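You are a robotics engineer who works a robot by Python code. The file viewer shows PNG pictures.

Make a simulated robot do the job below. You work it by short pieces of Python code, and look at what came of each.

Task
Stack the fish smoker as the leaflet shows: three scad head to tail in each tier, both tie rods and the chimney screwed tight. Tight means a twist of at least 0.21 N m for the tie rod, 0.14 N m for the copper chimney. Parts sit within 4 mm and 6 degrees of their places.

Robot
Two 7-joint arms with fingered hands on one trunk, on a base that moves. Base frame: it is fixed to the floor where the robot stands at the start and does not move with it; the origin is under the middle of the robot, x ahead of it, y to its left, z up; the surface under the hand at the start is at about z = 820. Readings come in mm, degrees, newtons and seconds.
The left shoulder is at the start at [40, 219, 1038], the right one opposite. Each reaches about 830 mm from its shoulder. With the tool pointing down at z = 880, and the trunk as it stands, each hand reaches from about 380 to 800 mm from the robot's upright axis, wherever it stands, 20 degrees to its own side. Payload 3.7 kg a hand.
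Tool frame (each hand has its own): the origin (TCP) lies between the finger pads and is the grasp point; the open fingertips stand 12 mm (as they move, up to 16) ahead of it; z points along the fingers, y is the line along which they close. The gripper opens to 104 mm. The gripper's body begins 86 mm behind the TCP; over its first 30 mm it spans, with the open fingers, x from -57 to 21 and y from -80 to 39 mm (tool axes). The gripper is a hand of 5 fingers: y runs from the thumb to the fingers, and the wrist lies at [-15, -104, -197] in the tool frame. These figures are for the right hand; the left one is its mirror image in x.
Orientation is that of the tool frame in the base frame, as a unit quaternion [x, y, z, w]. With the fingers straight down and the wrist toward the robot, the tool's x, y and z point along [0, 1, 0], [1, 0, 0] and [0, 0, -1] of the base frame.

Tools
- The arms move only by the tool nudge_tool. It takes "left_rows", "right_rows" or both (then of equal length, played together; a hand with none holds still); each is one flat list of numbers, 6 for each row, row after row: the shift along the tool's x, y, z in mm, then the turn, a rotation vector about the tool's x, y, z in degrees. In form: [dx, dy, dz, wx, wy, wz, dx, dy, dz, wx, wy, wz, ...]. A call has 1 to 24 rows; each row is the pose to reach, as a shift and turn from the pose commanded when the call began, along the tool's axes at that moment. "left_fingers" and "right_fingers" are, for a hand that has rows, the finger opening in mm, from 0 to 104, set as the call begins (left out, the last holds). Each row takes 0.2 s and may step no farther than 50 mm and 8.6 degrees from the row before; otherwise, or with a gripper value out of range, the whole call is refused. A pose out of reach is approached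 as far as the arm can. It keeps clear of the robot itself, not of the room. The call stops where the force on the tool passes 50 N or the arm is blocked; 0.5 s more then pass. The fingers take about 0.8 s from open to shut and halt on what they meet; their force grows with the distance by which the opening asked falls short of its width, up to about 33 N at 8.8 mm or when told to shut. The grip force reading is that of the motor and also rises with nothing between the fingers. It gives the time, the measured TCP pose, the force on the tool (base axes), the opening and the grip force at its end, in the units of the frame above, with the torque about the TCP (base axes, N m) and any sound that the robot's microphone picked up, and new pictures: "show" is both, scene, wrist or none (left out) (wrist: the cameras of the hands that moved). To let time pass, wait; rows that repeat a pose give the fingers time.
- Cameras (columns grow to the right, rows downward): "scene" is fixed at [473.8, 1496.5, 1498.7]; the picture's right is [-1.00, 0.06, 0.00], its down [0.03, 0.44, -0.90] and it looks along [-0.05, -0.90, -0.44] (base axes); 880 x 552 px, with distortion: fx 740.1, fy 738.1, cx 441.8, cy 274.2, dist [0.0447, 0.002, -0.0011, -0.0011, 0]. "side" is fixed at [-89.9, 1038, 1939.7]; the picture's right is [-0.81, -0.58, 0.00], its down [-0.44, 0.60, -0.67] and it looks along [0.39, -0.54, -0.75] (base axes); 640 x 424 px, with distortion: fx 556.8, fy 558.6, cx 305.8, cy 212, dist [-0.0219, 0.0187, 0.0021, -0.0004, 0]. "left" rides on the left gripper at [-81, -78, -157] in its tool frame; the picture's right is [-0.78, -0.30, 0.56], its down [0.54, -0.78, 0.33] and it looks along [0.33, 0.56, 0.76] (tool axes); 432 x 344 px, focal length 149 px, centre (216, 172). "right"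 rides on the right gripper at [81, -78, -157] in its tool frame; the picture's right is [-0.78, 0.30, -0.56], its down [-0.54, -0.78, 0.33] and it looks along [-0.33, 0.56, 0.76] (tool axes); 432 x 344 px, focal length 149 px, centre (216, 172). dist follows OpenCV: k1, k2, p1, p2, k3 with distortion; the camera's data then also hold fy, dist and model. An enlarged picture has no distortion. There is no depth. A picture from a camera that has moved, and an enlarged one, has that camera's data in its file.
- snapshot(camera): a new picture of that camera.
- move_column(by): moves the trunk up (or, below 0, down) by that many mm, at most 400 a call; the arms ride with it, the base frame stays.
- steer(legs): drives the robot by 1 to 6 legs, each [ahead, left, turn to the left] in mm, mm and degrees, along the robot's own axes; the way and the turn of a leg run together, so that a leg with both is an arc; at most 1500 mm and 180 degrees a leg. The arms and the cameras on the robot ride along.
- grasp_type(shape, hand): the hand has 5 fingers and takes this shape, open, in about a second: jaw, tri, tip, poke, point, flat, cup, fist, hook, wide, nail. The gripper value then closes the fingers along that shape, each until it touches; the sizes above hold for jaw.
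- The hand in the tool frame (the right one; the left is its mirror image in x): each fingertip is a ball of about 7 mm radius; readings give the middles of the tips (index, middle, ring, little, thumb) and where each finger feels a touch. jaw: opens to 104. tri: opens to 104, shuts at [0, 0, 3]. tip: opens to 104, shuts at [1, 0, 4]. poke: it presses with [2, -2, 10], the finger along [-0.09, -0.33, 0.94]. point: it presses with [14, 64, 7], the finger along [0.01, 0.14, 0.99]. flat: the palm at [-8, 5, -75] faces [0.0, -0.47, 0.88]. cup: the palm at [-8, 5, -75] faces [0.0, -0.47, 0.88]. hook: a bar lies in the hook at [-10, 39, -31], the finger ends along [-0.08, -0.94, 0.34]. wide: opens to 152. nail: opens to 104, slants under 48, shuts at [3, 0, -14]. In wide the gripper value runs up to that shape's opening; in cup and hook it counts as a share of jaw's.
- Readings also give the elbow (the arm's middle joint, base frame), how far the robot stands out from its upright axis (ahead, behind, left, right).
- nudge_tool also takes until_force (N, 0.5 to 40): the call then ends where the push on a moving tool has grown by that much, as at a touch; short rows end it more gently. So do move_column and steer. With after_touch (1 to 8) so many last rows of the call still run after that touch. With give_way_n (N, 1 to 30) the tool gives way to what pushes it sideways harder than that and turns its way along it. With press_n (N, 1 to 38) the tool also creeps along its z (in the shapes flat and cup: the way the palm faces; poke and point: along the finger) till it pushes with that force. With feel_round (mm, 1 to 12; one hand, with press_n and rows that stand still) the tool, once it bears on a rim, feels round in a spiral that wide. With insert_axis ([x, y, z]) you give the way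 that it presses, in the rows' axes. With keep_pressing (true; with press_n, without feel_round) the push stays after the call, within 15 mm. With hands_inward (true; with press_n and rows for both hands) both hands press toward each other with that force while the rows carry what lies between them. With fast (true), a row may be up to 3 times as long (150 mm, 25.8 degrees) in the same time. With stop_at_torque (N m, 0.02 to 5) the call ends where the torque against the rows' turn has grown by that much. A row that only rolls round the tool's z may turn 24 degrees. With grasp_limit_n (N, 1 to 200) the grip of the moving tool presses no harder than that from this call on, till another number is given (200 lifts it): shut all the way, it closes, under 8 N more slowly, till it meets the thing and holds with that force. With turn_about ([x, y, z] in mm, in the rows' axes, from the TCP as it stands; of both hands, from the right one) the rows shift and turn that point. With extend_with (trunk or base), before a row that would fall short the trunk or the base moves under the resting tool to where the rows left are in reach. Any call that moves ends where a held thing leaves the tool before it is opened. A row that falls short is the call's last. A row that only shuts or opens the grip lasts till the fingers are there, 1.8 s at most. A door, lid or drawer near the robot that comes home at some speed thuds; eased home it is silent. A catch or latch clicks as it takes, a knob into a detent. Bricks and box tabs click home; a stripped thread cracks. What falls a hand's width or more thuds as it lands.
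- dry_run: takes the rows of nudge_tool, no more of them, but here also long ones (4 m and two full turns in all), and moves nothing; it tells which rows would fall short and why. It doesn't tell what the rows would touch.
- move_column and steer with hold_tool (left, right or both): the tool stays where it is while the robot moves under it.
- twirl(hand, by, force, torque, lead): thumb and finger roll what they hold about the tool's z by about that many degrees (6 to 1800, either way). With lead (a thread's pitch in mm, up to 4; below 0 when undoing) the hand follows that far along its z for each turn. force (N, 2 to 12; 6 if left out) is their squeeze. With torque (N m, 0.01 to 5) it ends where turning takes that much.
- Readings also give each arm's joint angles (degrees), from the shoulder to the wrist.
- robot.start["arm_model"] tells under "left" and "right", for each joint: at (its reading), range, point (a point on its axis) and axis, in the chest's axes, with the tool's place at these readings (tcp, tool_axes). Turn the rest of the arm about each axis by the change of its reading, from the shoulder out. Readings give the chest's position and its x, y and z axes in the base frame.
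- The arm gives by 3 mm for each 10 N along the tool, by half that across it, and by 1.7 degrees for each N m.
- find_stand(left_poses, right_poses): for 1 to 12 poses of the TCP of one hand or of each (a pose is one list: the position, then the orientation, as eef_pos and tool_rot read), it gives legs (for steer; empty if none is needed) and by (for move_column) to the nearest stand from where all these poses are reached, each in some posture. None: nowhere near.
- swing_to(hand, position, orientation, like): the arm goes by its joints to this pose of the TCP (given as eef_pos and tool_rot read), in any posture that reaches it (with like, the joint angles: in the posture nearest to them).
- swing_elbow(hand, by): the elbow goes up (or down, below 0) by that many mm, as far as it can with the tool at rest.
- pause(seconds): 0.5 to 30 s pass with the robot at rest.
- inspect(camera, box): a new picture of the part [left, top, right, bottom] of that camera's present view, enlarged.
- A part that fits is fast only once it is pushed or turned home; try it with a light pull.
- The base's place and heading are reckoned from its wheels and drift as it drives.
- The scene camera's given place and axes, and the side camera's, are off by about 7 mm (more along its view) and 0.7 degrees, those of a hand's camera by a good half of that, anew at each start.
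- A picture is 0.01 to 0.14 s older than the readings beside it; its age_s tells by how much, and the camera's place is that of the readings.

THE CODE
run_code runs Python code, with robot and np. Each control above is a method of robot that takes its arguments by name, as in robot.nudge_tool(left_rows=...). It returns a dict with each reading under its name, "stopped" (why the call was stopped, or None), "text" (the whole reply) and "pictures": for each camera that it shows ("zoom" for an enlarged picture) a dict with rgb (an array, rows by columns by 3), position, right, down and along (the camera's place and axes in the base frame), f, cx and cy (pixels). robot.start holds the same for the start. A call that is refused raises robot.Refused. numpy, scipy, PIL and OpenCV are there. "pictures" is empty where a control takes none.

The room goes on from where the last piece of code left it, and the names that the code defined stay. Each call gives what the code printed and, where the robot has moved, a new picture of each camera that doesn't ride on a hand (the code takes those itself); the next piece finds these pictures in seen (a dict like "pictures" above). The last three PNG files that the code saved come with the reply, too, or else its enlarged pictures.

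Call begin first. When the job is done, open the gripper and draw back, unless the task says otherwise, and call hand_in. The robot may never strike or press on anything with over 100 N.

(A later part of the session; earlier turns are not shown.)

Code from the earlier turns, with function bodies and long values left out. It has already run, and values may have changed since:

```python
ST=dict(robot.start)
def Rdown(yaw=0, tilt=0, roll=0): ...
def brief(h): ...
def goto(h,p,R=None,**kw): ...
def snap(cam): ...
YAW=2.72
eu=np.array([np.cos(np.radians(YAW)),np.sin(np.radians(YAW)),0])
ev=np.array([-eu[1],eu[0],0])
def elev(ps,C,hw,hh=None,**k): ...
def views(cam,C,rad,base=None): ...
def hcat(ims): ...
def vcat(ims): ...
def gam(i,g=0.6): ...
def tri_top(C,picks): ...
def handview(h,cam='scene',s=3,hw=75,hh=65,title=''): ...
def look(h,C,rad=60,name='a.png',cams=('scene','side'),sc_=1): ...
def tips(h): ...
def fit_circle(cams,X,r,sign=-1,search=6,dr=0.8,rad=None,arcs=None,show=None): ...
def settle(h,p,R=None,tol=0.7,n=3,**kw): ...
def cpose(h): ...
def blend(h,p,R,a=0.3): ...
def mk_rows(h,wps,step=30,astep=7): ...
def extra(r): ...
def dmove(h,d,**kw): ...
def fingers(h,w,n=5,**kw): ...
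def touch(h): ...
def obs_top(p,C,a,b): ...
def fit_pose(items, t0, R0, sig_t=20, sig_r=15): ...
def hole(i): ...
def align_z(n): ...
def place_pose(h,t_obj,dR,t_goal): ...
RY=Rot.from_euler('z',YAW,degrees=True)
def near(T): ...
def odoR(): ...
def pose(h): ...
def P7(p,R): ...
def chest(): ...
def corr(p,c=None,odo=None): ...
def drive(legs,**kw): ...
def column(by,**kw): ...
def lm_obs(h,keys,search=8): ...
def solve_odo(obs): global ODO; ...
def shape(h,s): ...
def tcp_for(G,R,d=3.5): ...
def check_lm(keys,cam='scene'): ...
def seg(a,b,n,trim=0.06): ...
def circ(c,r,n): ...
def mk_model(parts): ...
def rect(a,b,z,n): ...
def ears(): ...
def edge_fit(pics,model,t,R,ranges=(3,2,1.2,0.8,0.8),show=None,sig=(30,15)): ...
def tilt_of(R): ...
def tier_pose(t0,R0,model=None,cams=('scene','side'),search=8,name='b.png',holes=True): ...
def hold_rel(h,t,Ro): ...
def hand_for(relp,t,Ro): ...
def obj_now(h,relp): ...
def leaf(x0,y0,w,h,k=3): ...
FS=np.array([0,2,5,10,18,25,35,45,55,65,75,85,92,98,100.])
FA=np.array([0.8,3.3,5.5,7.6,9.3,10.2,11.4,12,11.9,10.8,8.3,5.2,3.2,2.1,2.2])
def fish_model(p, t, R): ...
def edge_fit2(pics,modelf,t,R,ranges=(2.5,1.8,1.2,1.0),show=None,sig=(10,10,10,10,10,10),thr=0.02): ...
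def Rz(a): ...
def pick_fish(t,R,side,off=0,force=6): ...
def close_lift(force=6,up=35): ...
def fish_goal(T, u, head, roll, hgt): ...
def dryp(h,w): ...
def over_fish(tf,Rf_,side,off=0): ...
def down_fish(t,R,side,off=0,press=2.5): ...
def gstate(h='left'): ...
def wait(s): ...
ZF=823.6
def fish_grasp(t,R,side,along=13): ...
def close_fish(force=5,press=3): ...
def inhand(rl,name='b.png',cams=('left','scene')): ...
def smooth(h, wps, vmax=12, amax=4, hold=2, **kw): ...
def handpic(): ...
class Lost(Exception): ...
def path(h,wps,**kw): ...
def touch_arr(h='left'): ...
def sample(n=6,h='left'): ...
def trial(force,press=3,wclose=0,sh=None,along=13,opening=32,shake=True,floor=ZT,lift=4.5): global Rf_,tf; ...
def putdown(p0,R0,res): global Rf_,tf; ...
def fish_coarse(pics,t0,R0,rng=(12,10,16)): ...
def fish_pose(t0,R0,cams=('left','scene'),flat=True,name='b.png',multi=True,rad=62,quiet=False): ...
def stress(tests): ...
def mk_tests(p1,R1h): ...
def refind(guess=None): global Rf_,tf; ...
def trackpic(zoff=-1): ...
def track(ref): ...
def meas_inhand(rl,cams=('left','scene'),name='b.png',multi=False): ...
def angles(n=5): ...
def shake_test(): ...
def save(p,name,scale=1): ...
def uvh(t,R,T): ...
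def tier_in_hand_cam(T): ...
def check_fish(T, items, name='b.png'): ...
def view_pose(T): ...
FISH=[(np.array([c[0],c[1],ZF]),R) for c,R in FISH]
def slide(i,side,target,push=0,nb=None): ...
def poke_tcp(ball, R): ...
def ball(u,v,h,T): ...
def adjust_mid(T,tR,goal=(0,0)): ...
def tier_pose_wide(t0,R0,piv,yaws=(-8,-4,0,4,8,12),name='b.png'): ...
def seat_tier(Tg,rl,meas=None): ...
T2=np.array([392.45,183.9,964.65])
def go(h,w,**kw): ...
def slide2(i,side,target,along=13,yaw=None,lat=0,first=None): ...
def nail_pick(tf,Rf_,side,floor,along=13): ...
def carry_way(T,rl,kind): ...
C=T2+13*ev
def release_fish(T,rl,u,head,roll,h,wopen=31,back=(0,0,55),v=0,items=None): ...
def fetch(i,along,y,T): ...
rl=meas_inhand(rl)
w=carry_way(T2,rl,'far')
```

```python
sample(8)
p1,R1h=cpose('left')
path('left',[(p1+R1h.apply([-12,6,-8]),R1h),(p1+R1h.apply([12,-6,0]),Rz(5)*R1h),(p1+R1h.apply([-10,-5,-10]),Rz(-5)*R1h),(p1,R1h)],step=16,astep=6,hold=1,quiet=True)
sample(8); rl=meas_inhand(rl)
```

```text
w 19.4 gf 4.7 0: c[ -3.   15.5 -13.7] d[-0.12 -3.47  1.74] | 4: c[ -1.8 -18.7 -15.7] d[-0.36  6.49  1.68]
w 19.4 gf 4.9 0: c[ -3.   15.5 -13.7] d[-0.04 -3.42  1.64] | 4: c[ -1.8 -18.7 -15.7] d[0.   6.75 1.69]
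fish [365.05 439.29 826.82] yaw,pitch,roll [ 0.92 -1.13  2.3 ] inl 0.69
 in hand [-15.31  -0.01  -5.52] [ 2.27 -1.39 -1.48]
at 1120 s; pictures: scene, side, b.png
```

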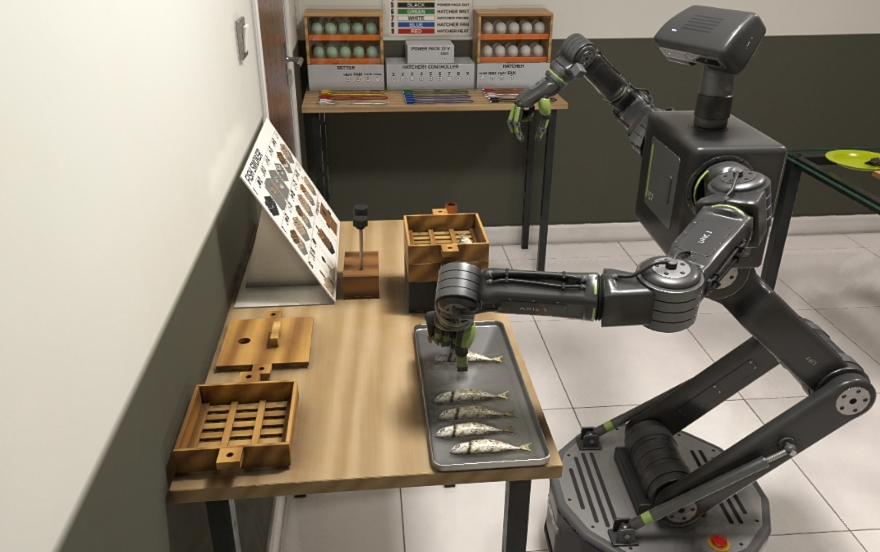

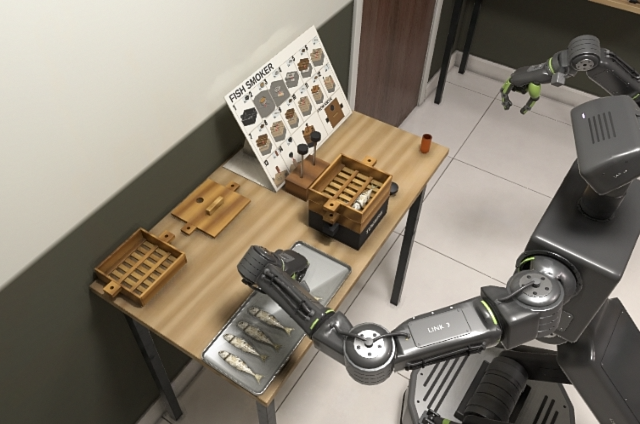

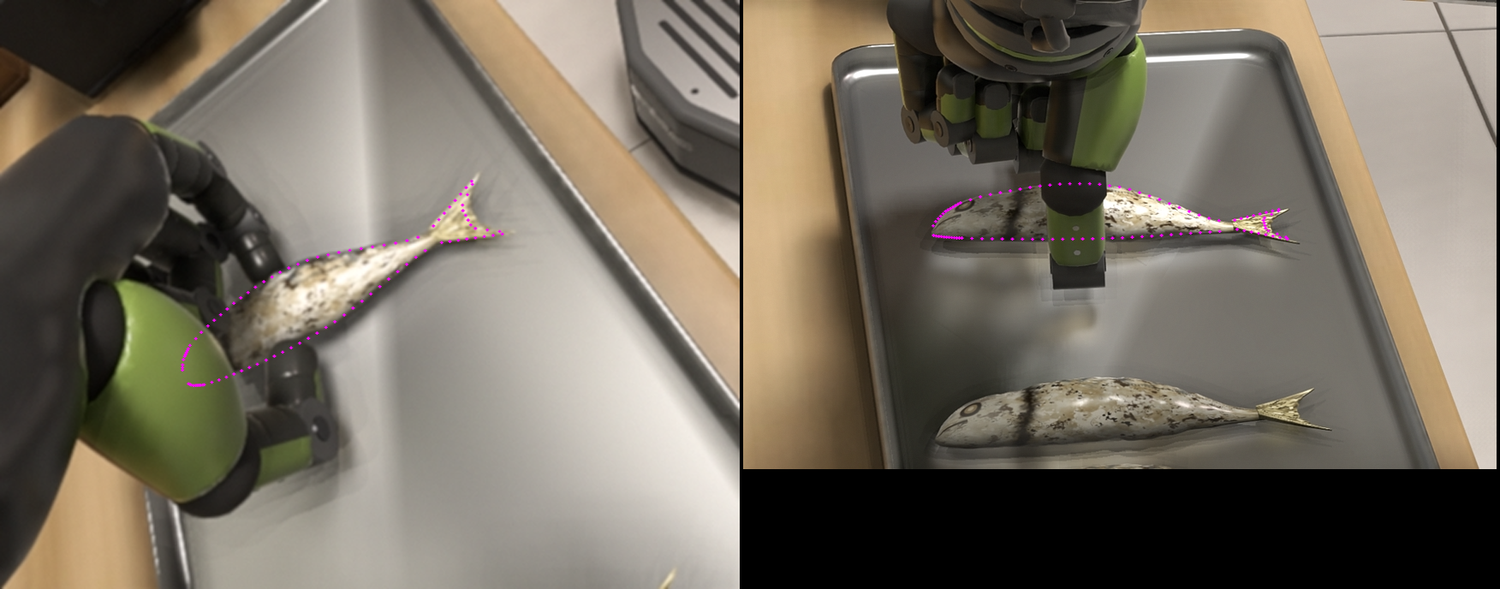

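```python
w=carry_way(T2,rl,'far'); go('left',w,vmax=16,amax=4); print(gstate())
rl=meas_inhand(rl,cams=('left','scene','side'),name='c.png'); print(uvh(*obj_now('left',rl),T2))
def roll_for(rl,tilt):   # fish roll that gives this hand tilt
    r0=np.degrees(np.arcsin(-hand_for(rl,*fish_goal(T2,0,1,tilt,30))[1].as_matrix()[:,2]@eu)); return tilt+(tilt-r0)
rr=roll_for(rl,-29); print(rr); assert abs(rr+29)<9
goto('left',*hand_for(rl,*fish_goal(T2,35,1,rr,50)),step=4,astep=2,quiet=True)
o=release_fish(T2,rl,35,1,rr,27,back=(-6,0,55),items=[(-42,1),(42,1)])
```

```text
left p=[432.26 200.27 969.26] yaw=4.6 z=[0.532, -0.002, -0.847] F=[-0.5, -0.3, -0.3] T=[-0.02, -0.01, -0.02] w=19.0 gf=4.8 q=[106, 32, -105, 115, 29, -80, 101]
t=1129.5 w=19.0 gf=4.8 [-3.0, 15.5, -13.7] [-1.8, -18.7, -15.7] ['left_touch: [[-3.2, 12.0, -11.8], -, -, -, [-2.3, -12.6, -14.4]]']
fish [429.75 183.56 973.05] yaw,pitch,roll [ 90.7    0.97 -29.7 ] inl 0.69
 in hand [-17.21  -0.22  -5.59] [ 2.56  0.41 -2.74]
u 33.0 v -1.8 h 52.7 yaw -2.0 pitch 1.0 roll -29.7
-26.448086859500044
u 35.1 v -0.3 h 26.8 yaw -0.1 pitch 0.0 roll -26.4 t=1134.2 w=19.0 gf=5.2 [-3.0, 15.5, -13.7] [-1.8, -18.7, -15.7] ['left_touch: [[-3.4, 11.8, -13.2], -, -, -, [-2.0, -12.3, -15.0]]']
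left p=[433.16 201.87 941.76] yaw=5.5 z=[0.486, 0.031, -0.873] F=[0.0, -0.3, -0.1] T=[-0.01, -0.02, -0.01] w=31.5 gf=0.0 q=[104, 30, -107, 113, 30, -80, 101]
cam fix [-0.03 -0.44  0.78] inl 0.68
target u -42 : u -41.0 v 1.2 h 8.6 yaw 0.7 pitch -0.0 roll -0.0 inl 0.75
target u 42 : u 38.1 v 0.7 h 8.6 yaw 1.5 pitch 0.0 roll -0.0 inl 0.79
at 1141 s; pictures: scene, side, c.png, a.png, b.png
```

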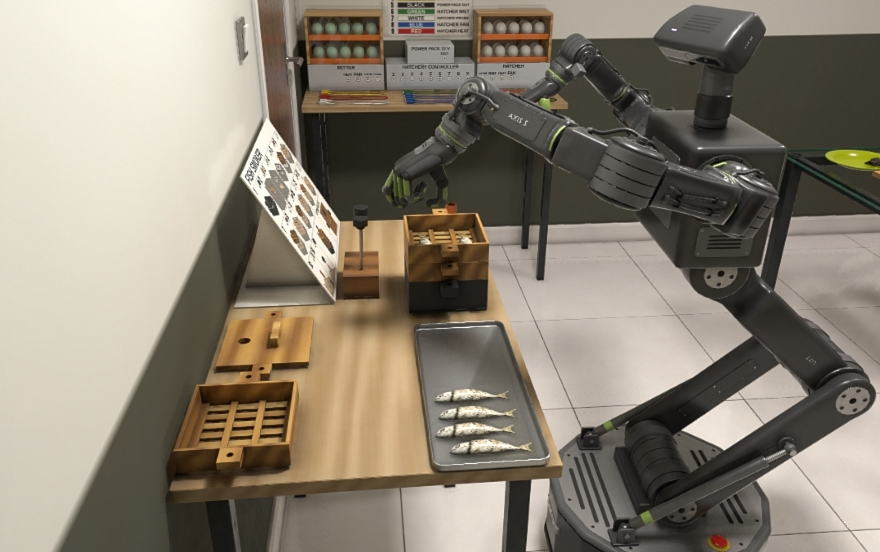

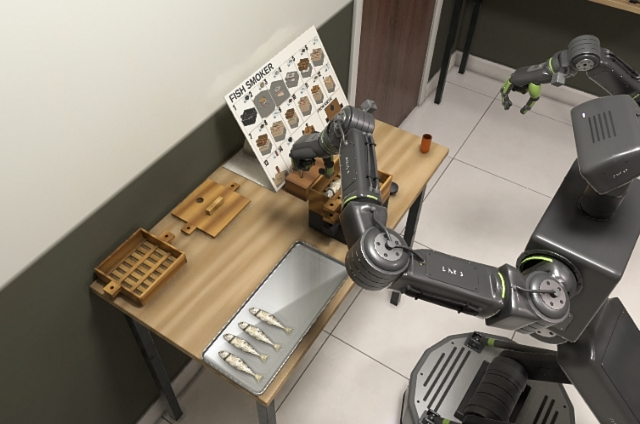

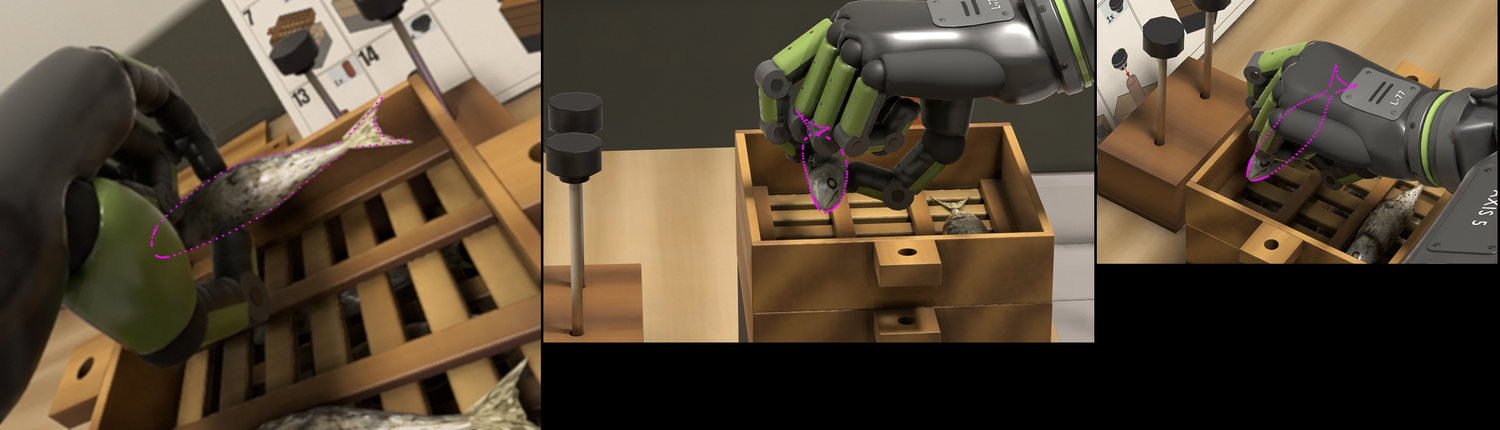

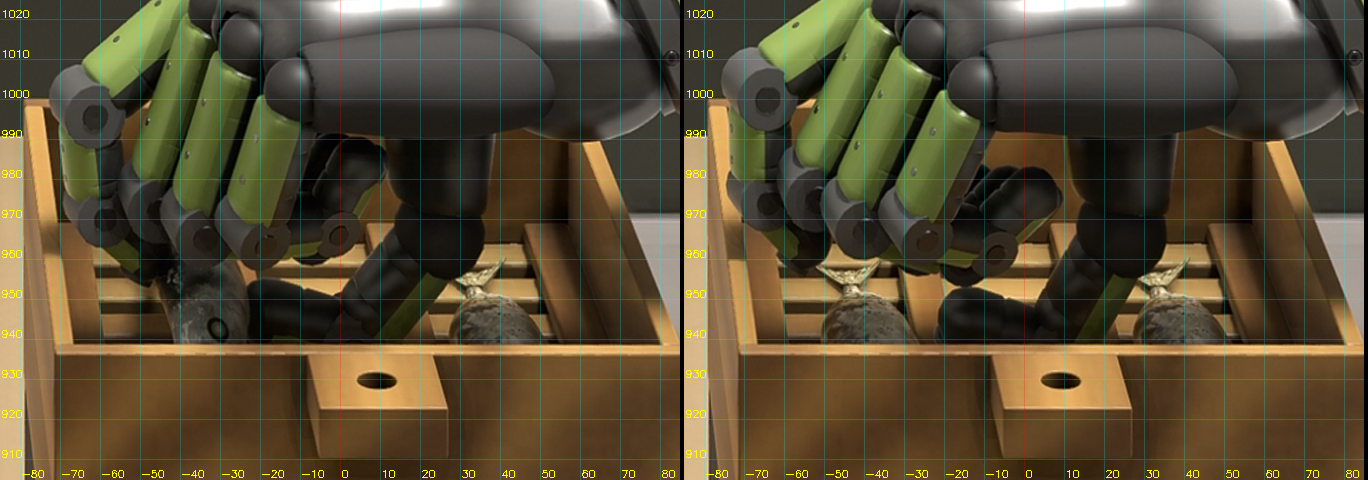

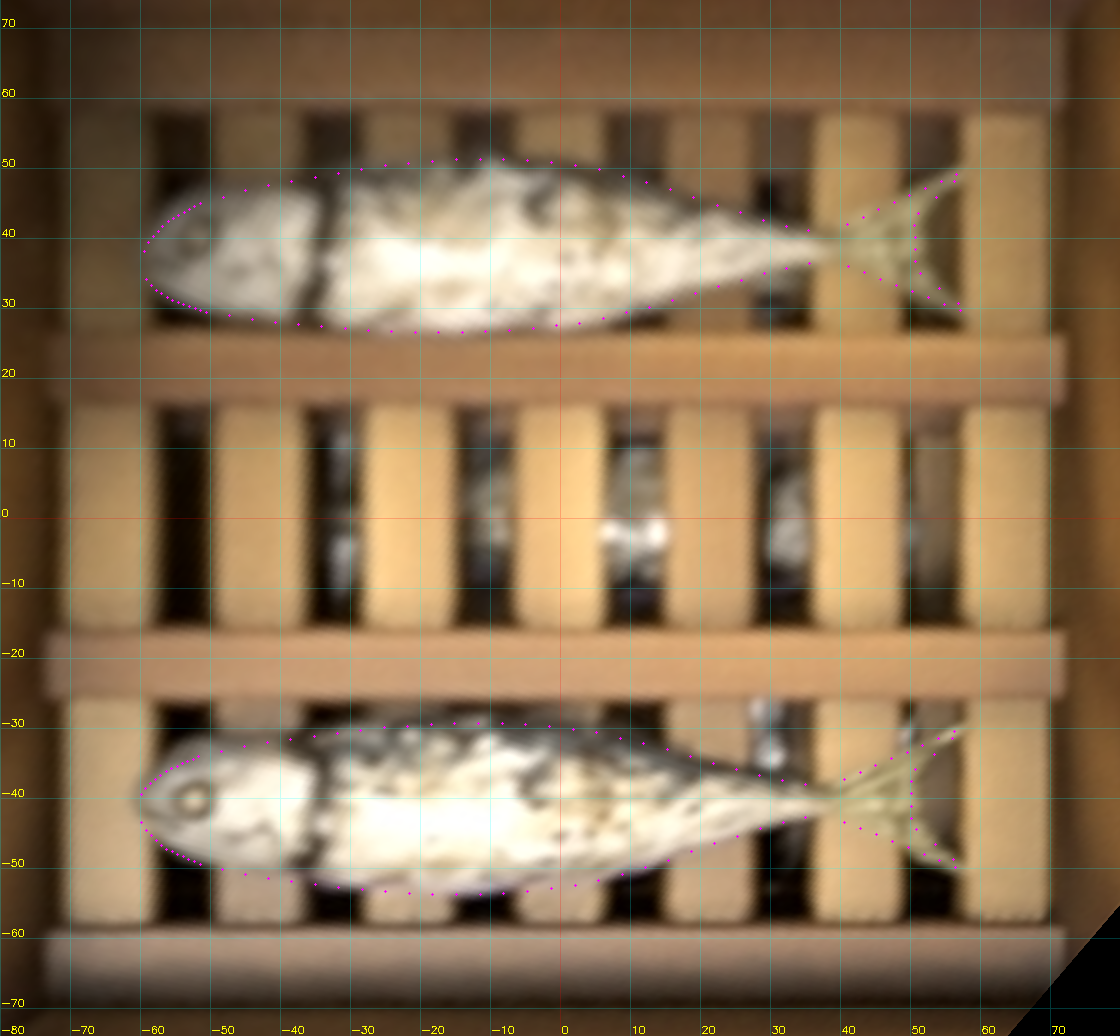

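```python
def poke_u(T,u0,u1,v=12,h=14.6,tilt=-25):
    shape('left','poke'); fingers('left',0,n=3); Rp=Rdown(YAW,tilt)
    tipc=np.array([-1.7,0.8,3.2])
    print('tip',ST['left_fingertips'][0])
    tipc=0.5*(tipc+np.array(ST['left_fingertips'][0])) if np.linalg.norm(tipc-ST['left_fingertips'][0])<2.5 else np.array(ST['left_fingertips'][0])
    P=lambda u,hh: ball(u,v,hh,T)-Rp.apply(tipc)
    go('left',[(P(u0,78),Rp),(P(u0,45),Rp)],vmax=18,amax=6,quiet=True)
    goto('left',P(u0,26),Rp,step=4,until_force=2.5,quiet=True)
    r=goto('left',P(u0,h),Rp,step=1.5,until_force=2.2,quiet=True)
    if r['stopped']: dmove('left',[0,0,1],quiet=True)
    C=T+v*ev; ims=[elev(views('scene',C,80),C,85,55,s=4)]; print(RY.inv().apply(tips('left')[0]-T)+[0,0,36.8])
    p0,R0=cpose('left'); pe=P(u1,h); pe[2]=p0[2]; goto('left',pe,Rp,step=0.7,hold=2,quiet=True); print(RY.inv().apply(tips('left')[0]-T)+[0,0,36.8])
    ims.append(elev(views('scene',C,80),C,85,55,s=4)); save(hcat(ims),'a.png')
    dmove('left',np.sign(u0-u1)*eu*1+[0,0,4],step=2,quiet=True); dmove('left',[0,0,50],step=10,quiet=True)
    smooth('left',[view_pose(T)],vmax=20,amax=6,quiet=True)
poke_u(T2,17,24)
o=check_fish(T2,[(-42,1),(42,1)])
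```

```text
tip [-1.8, 1.5, 3.5]
[18.23 12.37 15.96]
[23.27 10.26 16.04]
cam fix [ 1.45  1.06 -0.6 ] inl 0.61
target u -42 : u -40.7 v 0.9 h 8.6 yaw 1.3 pitch -0.0 roll -0.0 inl 0.82
target u 42 : u 39.8 v 1.7 h 8.6 yaw 1.2 pitch -0.0 roll -0.0 inl 0.80
at 1157 s; pictures: scene, side, a.png, b.png
```

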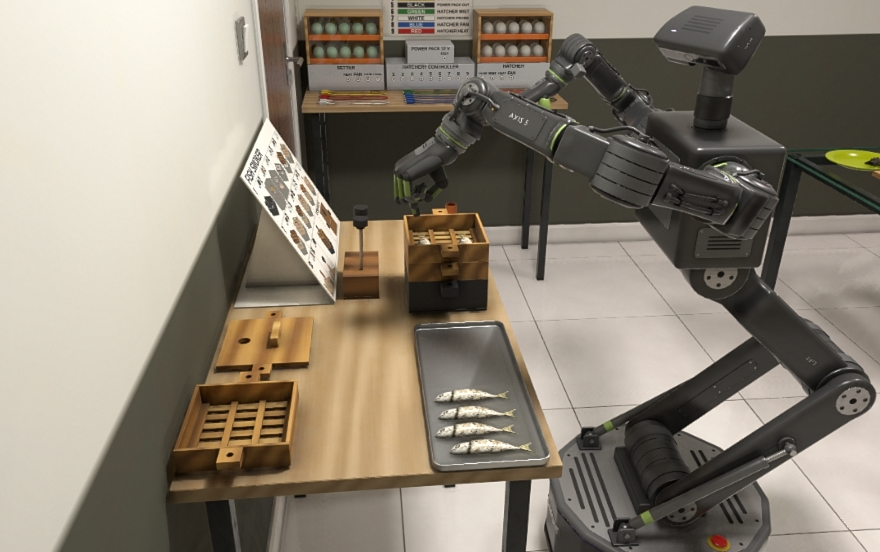

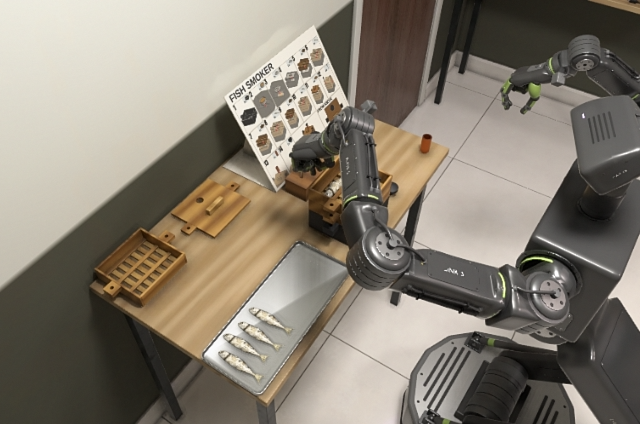

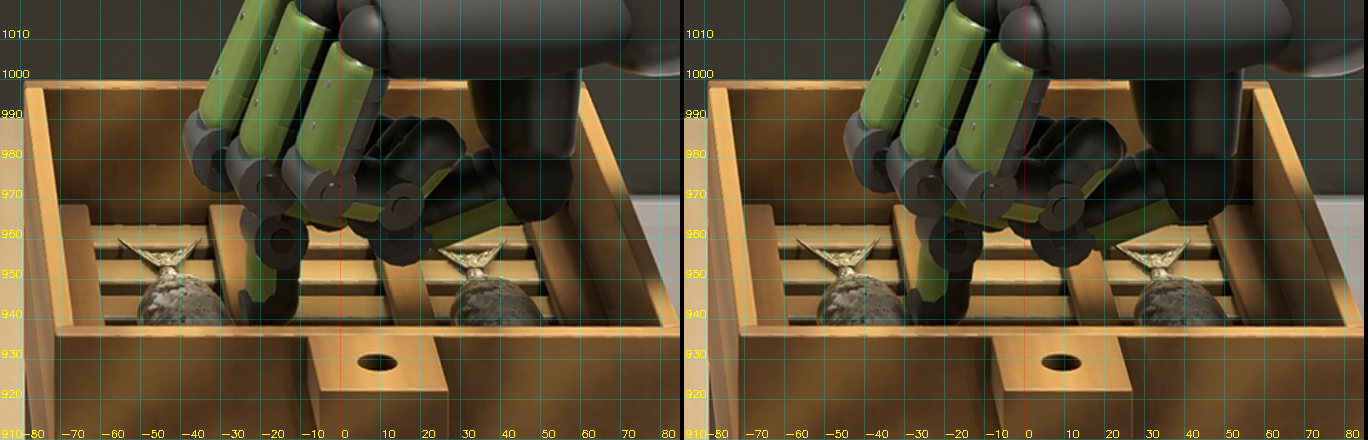

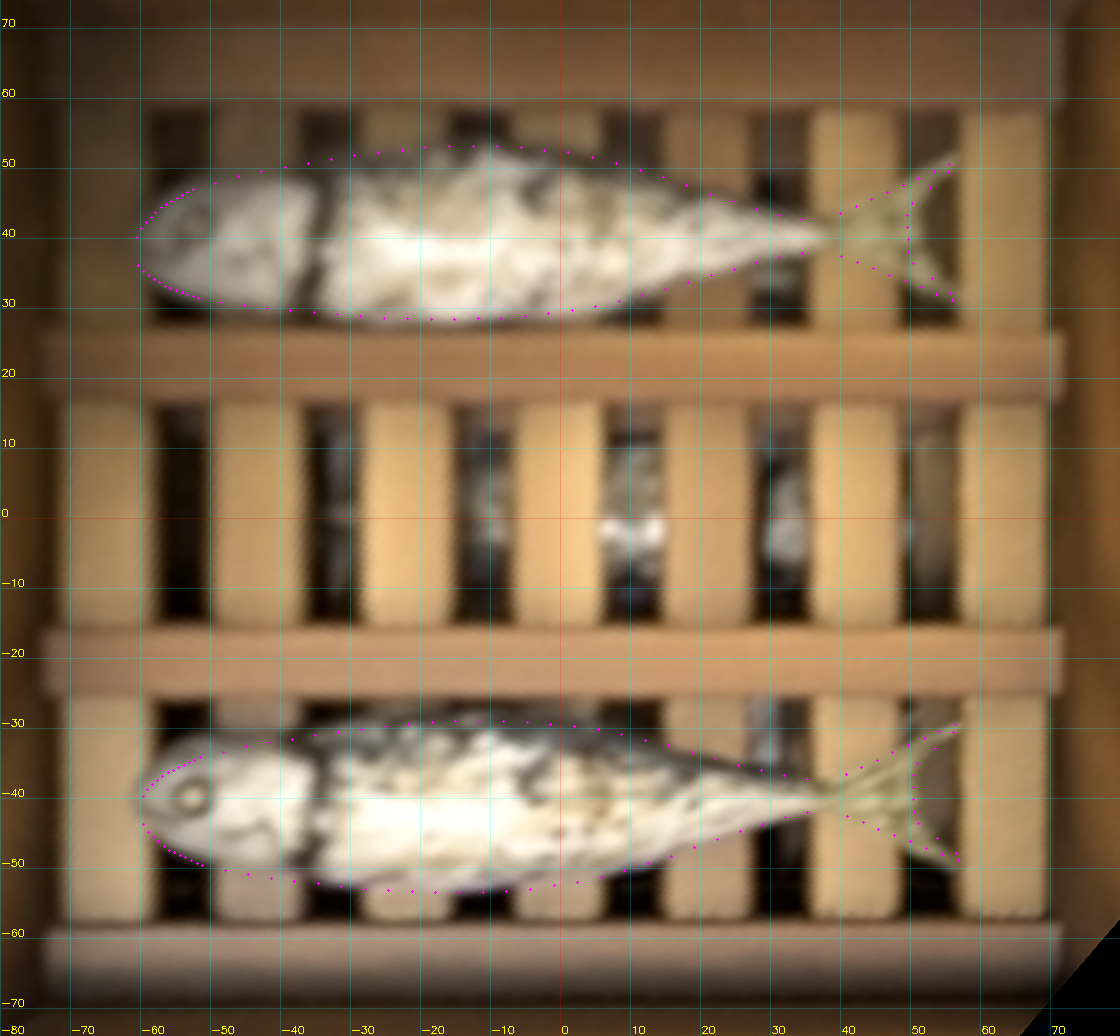

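```python
poke_u(T2,19,26.5)
o=check_fish(T2,[(-42,1),(42,1)])
```

```text
tip [-3.0, 0.5, 2.5]
[18.41 11.09 14.35]
[26.5  13.13 13.33]
cam fix [ 0.33  0.3  -0.17] inl 0.67
target u -42 : u -40.9 v 0.9 h 8.6 yaw 1.3 pitch -0.0 roll -0.0 inl 0.77
target u 42 : u 44.1 v 1.2 h 8.6 yaw 2.9 pitch 0.0 roll -0.0 inl 0.87
at 1173 s; pictures: scene, side, a.png, b.png
```

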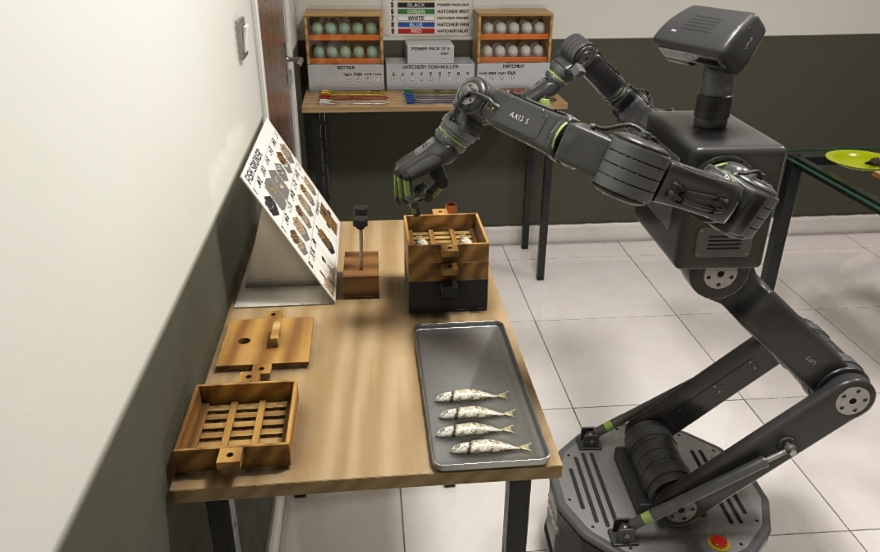

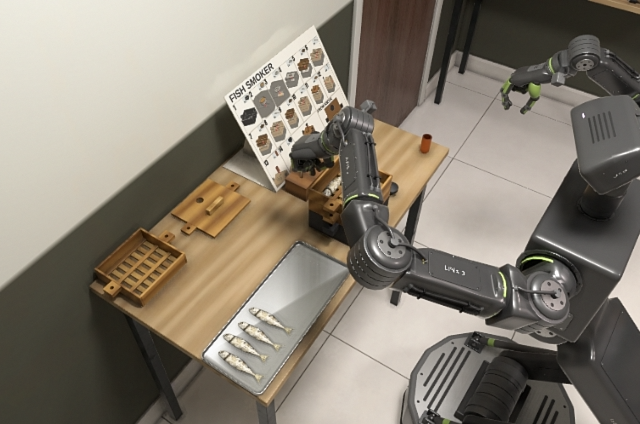

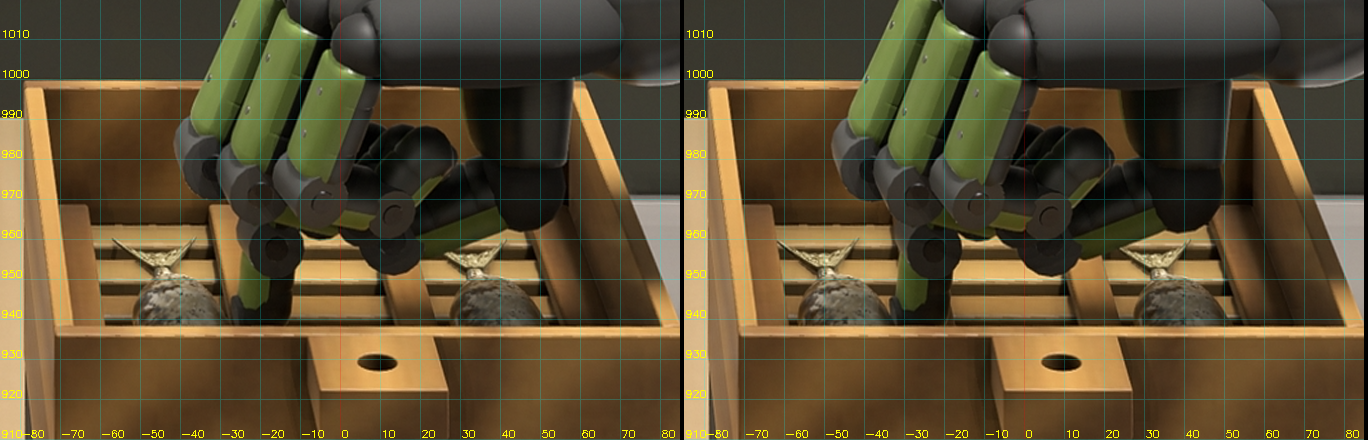

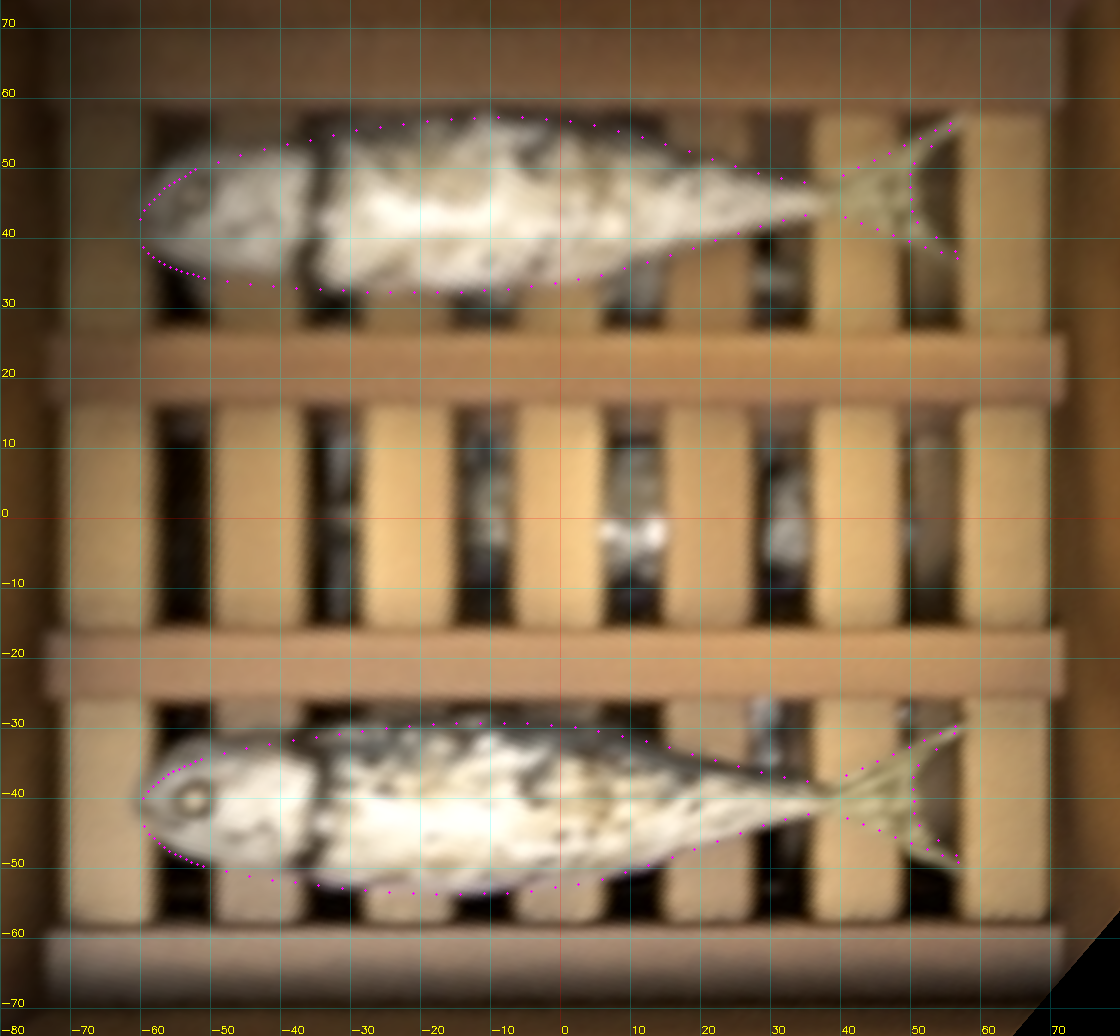

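```python
poke_u(T2,61.2,59.4,v=8)
o=check_fish(T2,[(-42,1),(42,1)])
```

```text
tip [-1.9, 0.5, 3.3]
[61.09  8.06 13.13]
[60.02  8.71 14.63]
cam fix [ 0.67  1.29 -0.07] inl 0.64
target u -42 : u -40.5 v 0.8 h 8.6 yaw 1.1 pitch -0.0 roll -0.0 inl 0.81
target u 42 : u 43.0 v 1.7 h 8.6 yaw 2.7 pitch 0.0 roll -0.0 inl 0.85
at 1186 s; pictures: scene, side, a.png, b.png
```

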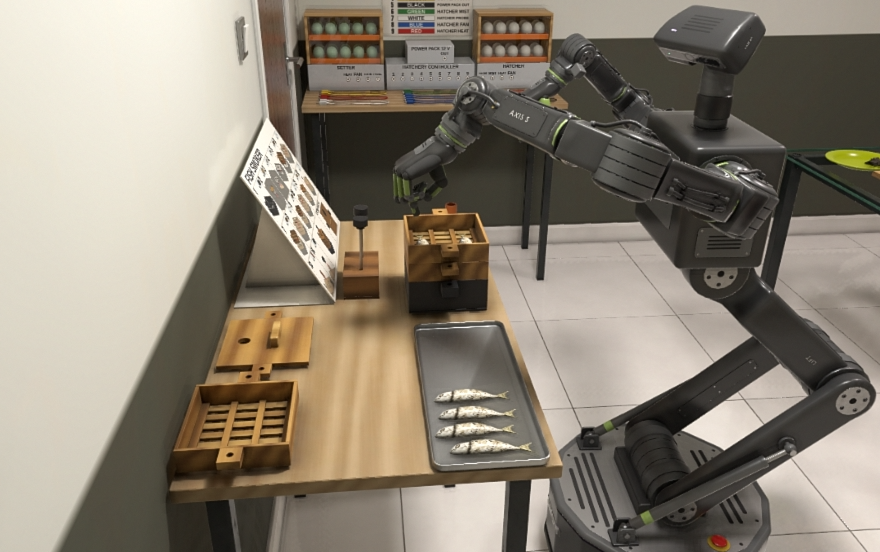

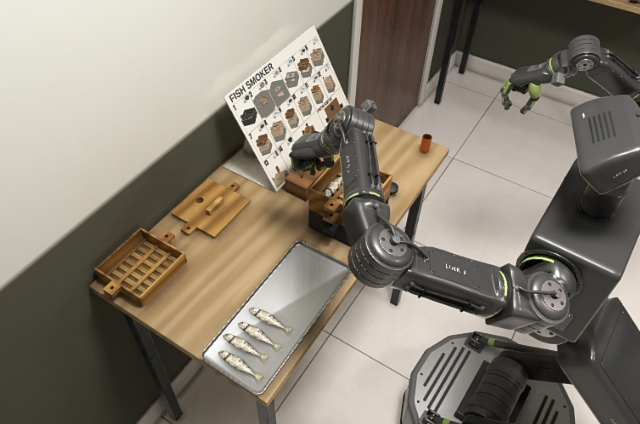

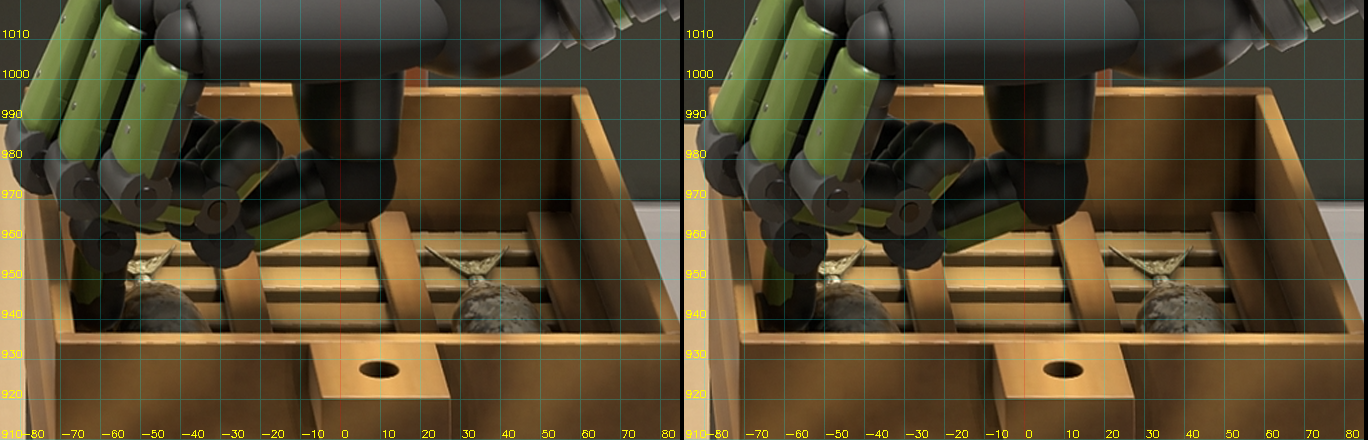

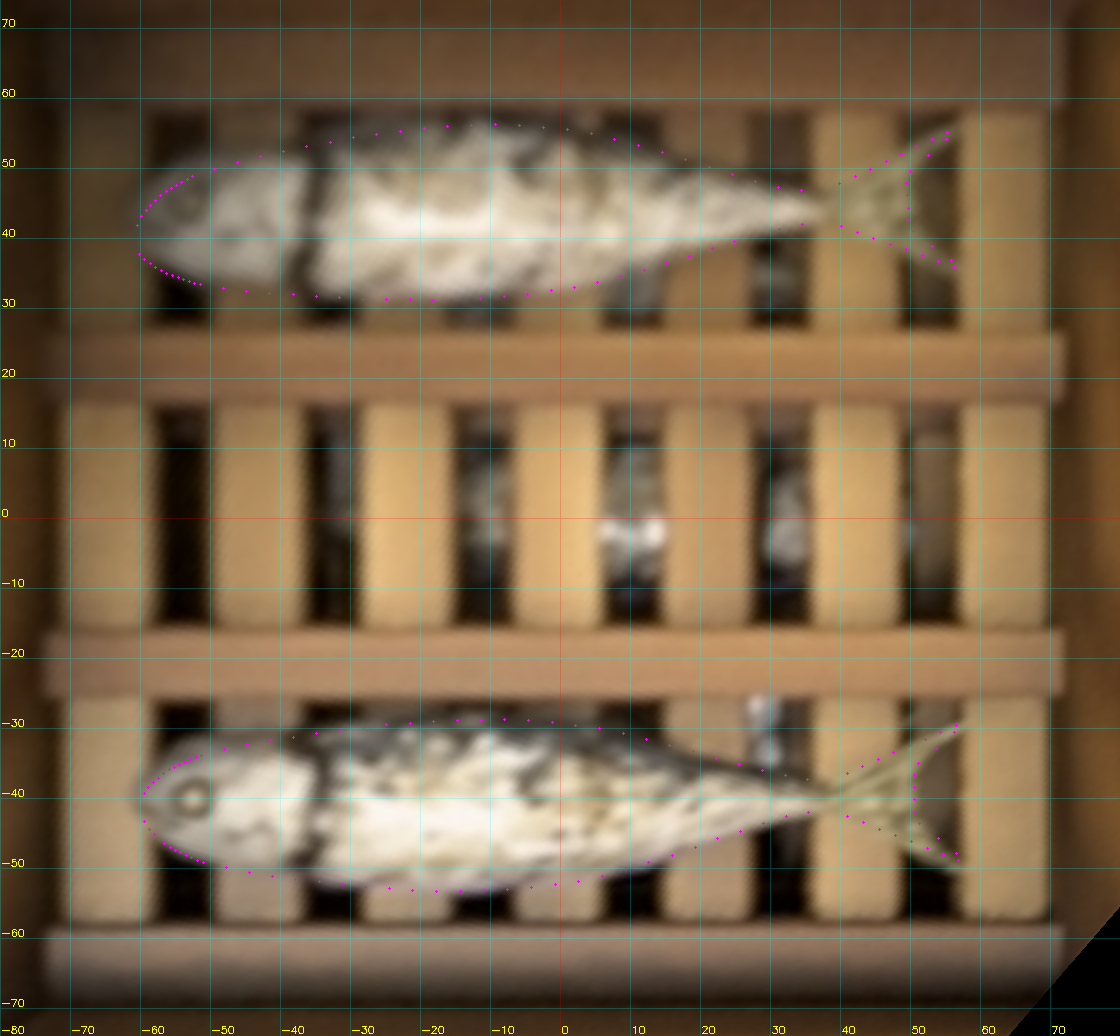

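```python
def fetch(i,along,y,T,yaw=None):
    tf=FISH[i][0]
    go('left',[(np.array([440,390,T[2]+55]),Rdown(-35)),(np.array([375,tf[1]-10,915.]),Rdown(-82))],vmax=28,amax=7,quiet=True)
    shape('left','tip'); fingers('left',2*np.interp(60-along,FS,FA)+5)
    slide2(i,-1,(364,y,ZF),along=along,yaw=yaw,first=np.array([1,-10,0.]))
fetch(5,-5,470,T2,yaw=-8)
tf,Rf_=FISH[5]; pg,Rh=fish_grasp(tf,Rf_,1); pg[2]=ZF
w=[(np.array([385,480,905.]),Rdown(-70)),(np.array([425,480,915.]),Rdown(0)),(np.array([400,475,905.]),Rdown(60)),(pg+[0,0,60],Rh)]
print(dryp('left',w+[(pg-[0,0,8],Rh)]))
```

```text
fish [369.16 546.12 823.6 ] yaw,pitch,roll [ 5.42  0.   -0.  ] inl 0.69
  > stopped in row 11 (left hand): the force on the tool changed by as much as was asked; the commanded pose now lies on the row's line, as far along as the tool got
STOPPED: stopped in row 11 (left hand): the force on the tool changed by as much as was asked; the commanded pose now lies on the row's line, as far along as the tool got
down [364.5  547.78 836.76] t=1200.1 w=24.8 gf=0.1 [0.1, 20.9, 3.7] [0.1, -20.9, 2.6] []
t=1202.2 w=14.1 gf=2.2 [-1.0, 14.7, 4.8] [-0.2, -18.2, 3.2] ['left_touch: [[0.6, 10.0, 5.8], -, -, -, [1.0, -11.9, 5.5]]']
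fish [364.76 468.78 823.6 ] yaw,pitch,roll [-5.93 -0.   -0.  ] inl 0.80
left hand would fall short: row 4, 5 (row 4: joint 3, 6 at its end (1 is at the shoulder); short by 12.0 mm and 132.0 degrees; another posture of the arm reaches the last pose; with extend_with the robot looks for a place from which the rows are in reach)
at 1209 s; pictures: scene, side, c.png, b.png
```

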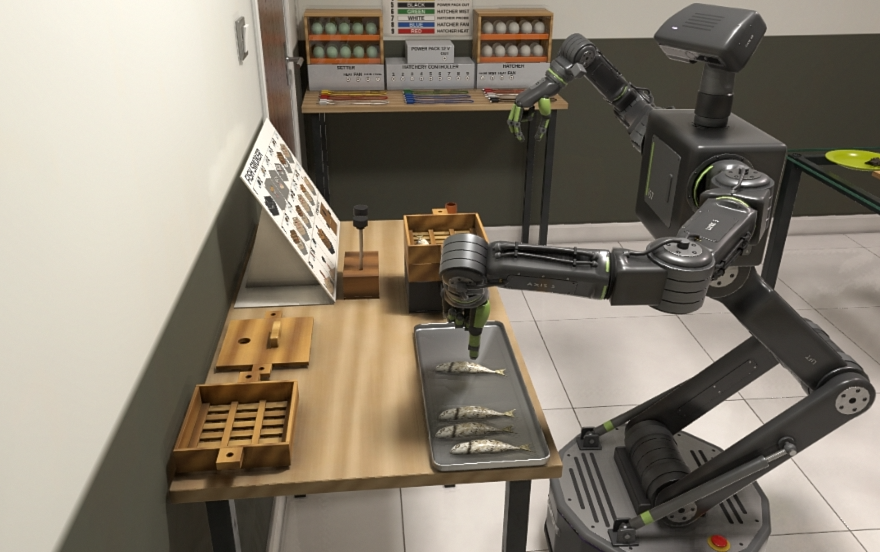

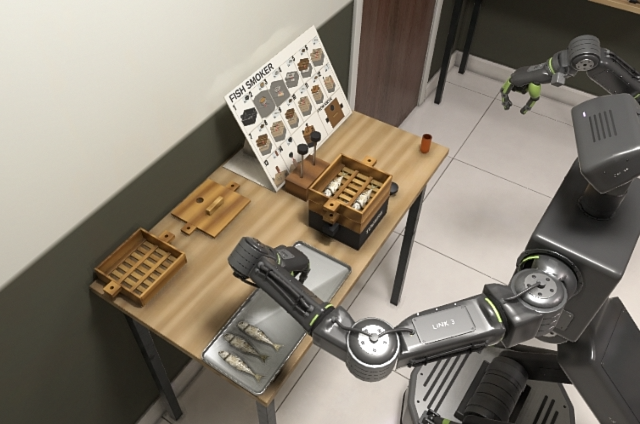

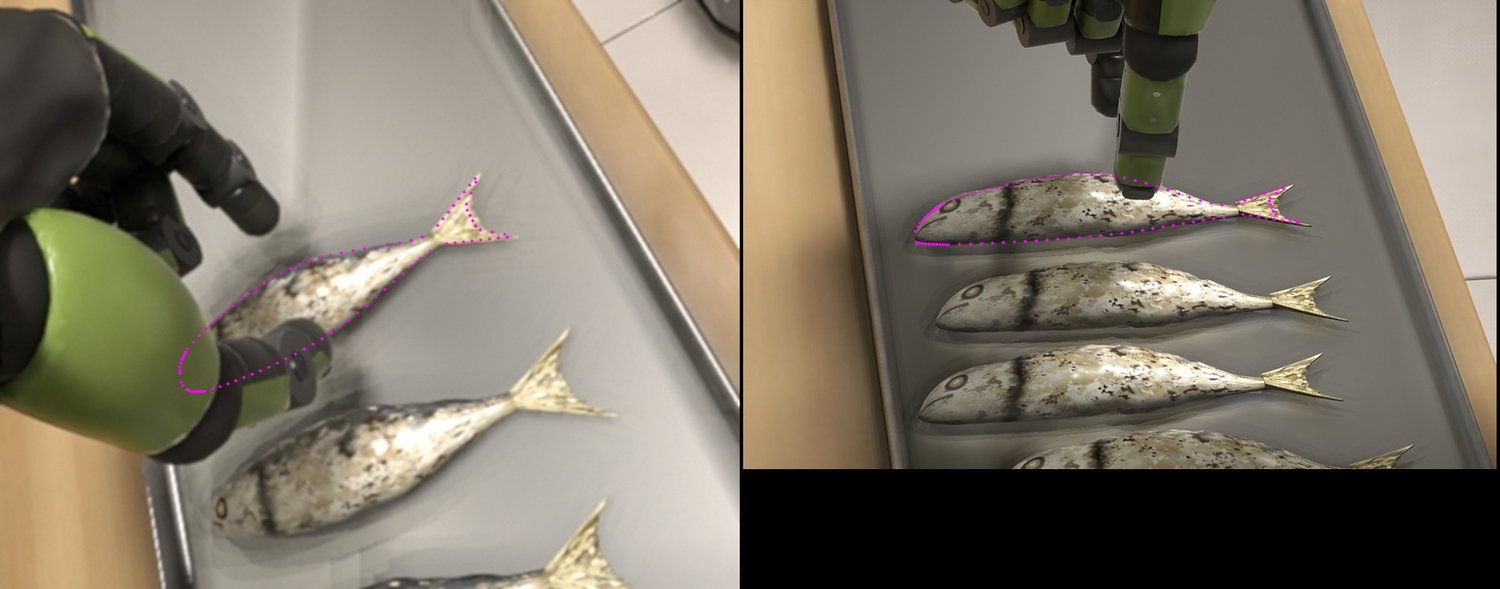

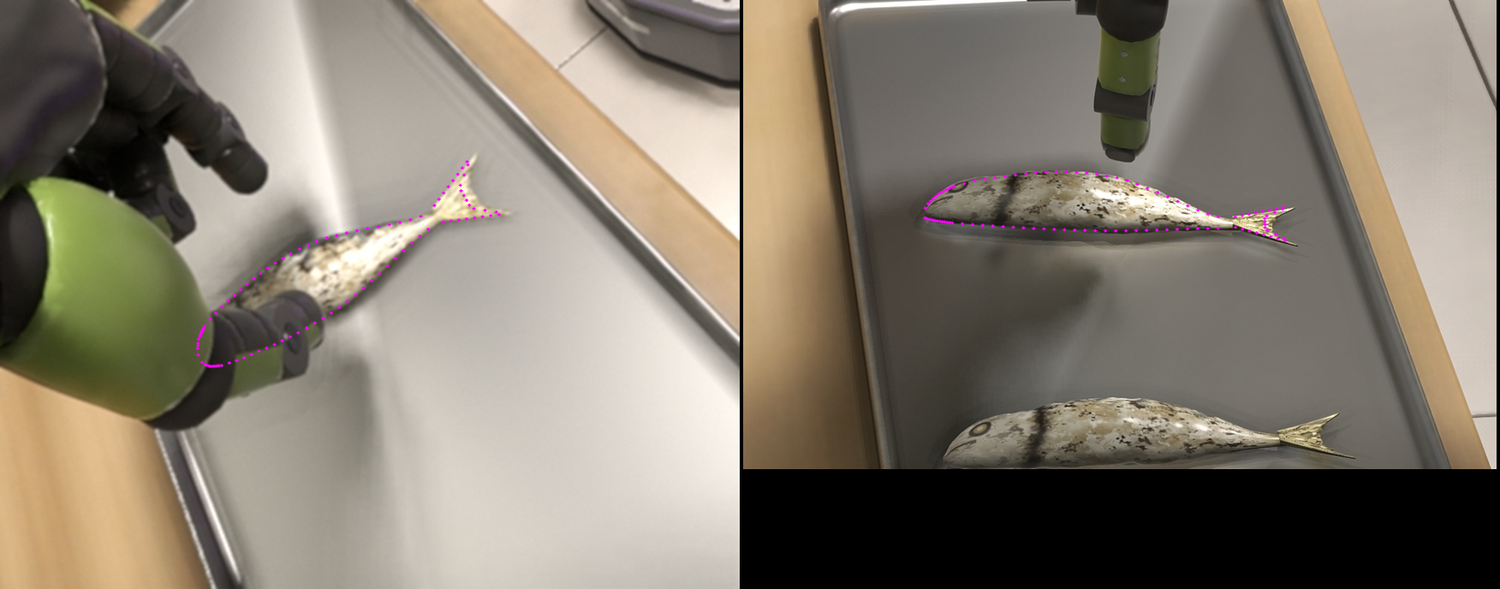

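```python
go('left',w[:2],vmax=25,amax=7,quiet=True)
shape('left','nail'); fingers('left',33)
print(dryp('left',w[2:]+[(pg-[0,0,8],Rh)]))
go('left',w[2:],vmax=25,amax=7)
a,rl=nail_pick(*FISH[5],1,ZF); shake_test(); rl=meas_inhand(rl)
w=carry_way(T2,rl,'mid'); print(dryp('left',w+[hand_for(rl,*fish_goal(T2,0,-1,0,22))]))
```

```text
every row is in reach
left p=[377.29 466.38 882.66] yaw=83.8 z=[-0.0, -0.002, -1.0] F=[-1.1, -0.1, 0.0] T=[0.02, -0.01, 0.02] w=33.5 gf=0.0 q=[87, 47, -83, 92, 57, -116, 120]
fish [363.12 469.78 823.6 ] yaw,pitch,roll [-6.41 -0.    0.  ] inl 0.72
  > stopped in row 11 (left hand): the force on the tool changed by as much as was asked; the commanded pose now lies on the row's line, as far along as the tool got
STOPPED: stopped in row 11 (left hand): the force on the tool changed by as much as was asked; the commanded pose now lies on the row's line, as far along as the tool got
[374.49 469.28 816.86] t=1226.7 w=32.8 gf=0.1 [-2.4, 23.4, -14.4] [-1.9, -23.9, -14.5] ['left_touch: [[-6.0, 19.6, -5.2], -, -, -, -]']
[373.79 469.38 816.06] t=1229.8 w=20.0 gf=5.1 [-3.6, 17.4, -14.4] [-2.3, -17.5, -15.8] ['left_touch: [[-3.6, 12.8, -14.6], -, -, -, [-1.9, -11.9, -14.4]]']
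contact angles [-5.45  8.02] span 24.4 w 19.4 gf 5.1
contact angles [-4.79  6.57] span 23.9 w 19.2 gf 5.0
fish [362.41 471.53 828.7 ] yaw,pitch,roll [-8.64 -0.22  1.92] inl 0.64
 in hand [11.69  0.61 -7.12] [  0.44   2.78 177.99]
every row is in reach
at 1237 s; pictures: scene, side, c.png, b.png
```

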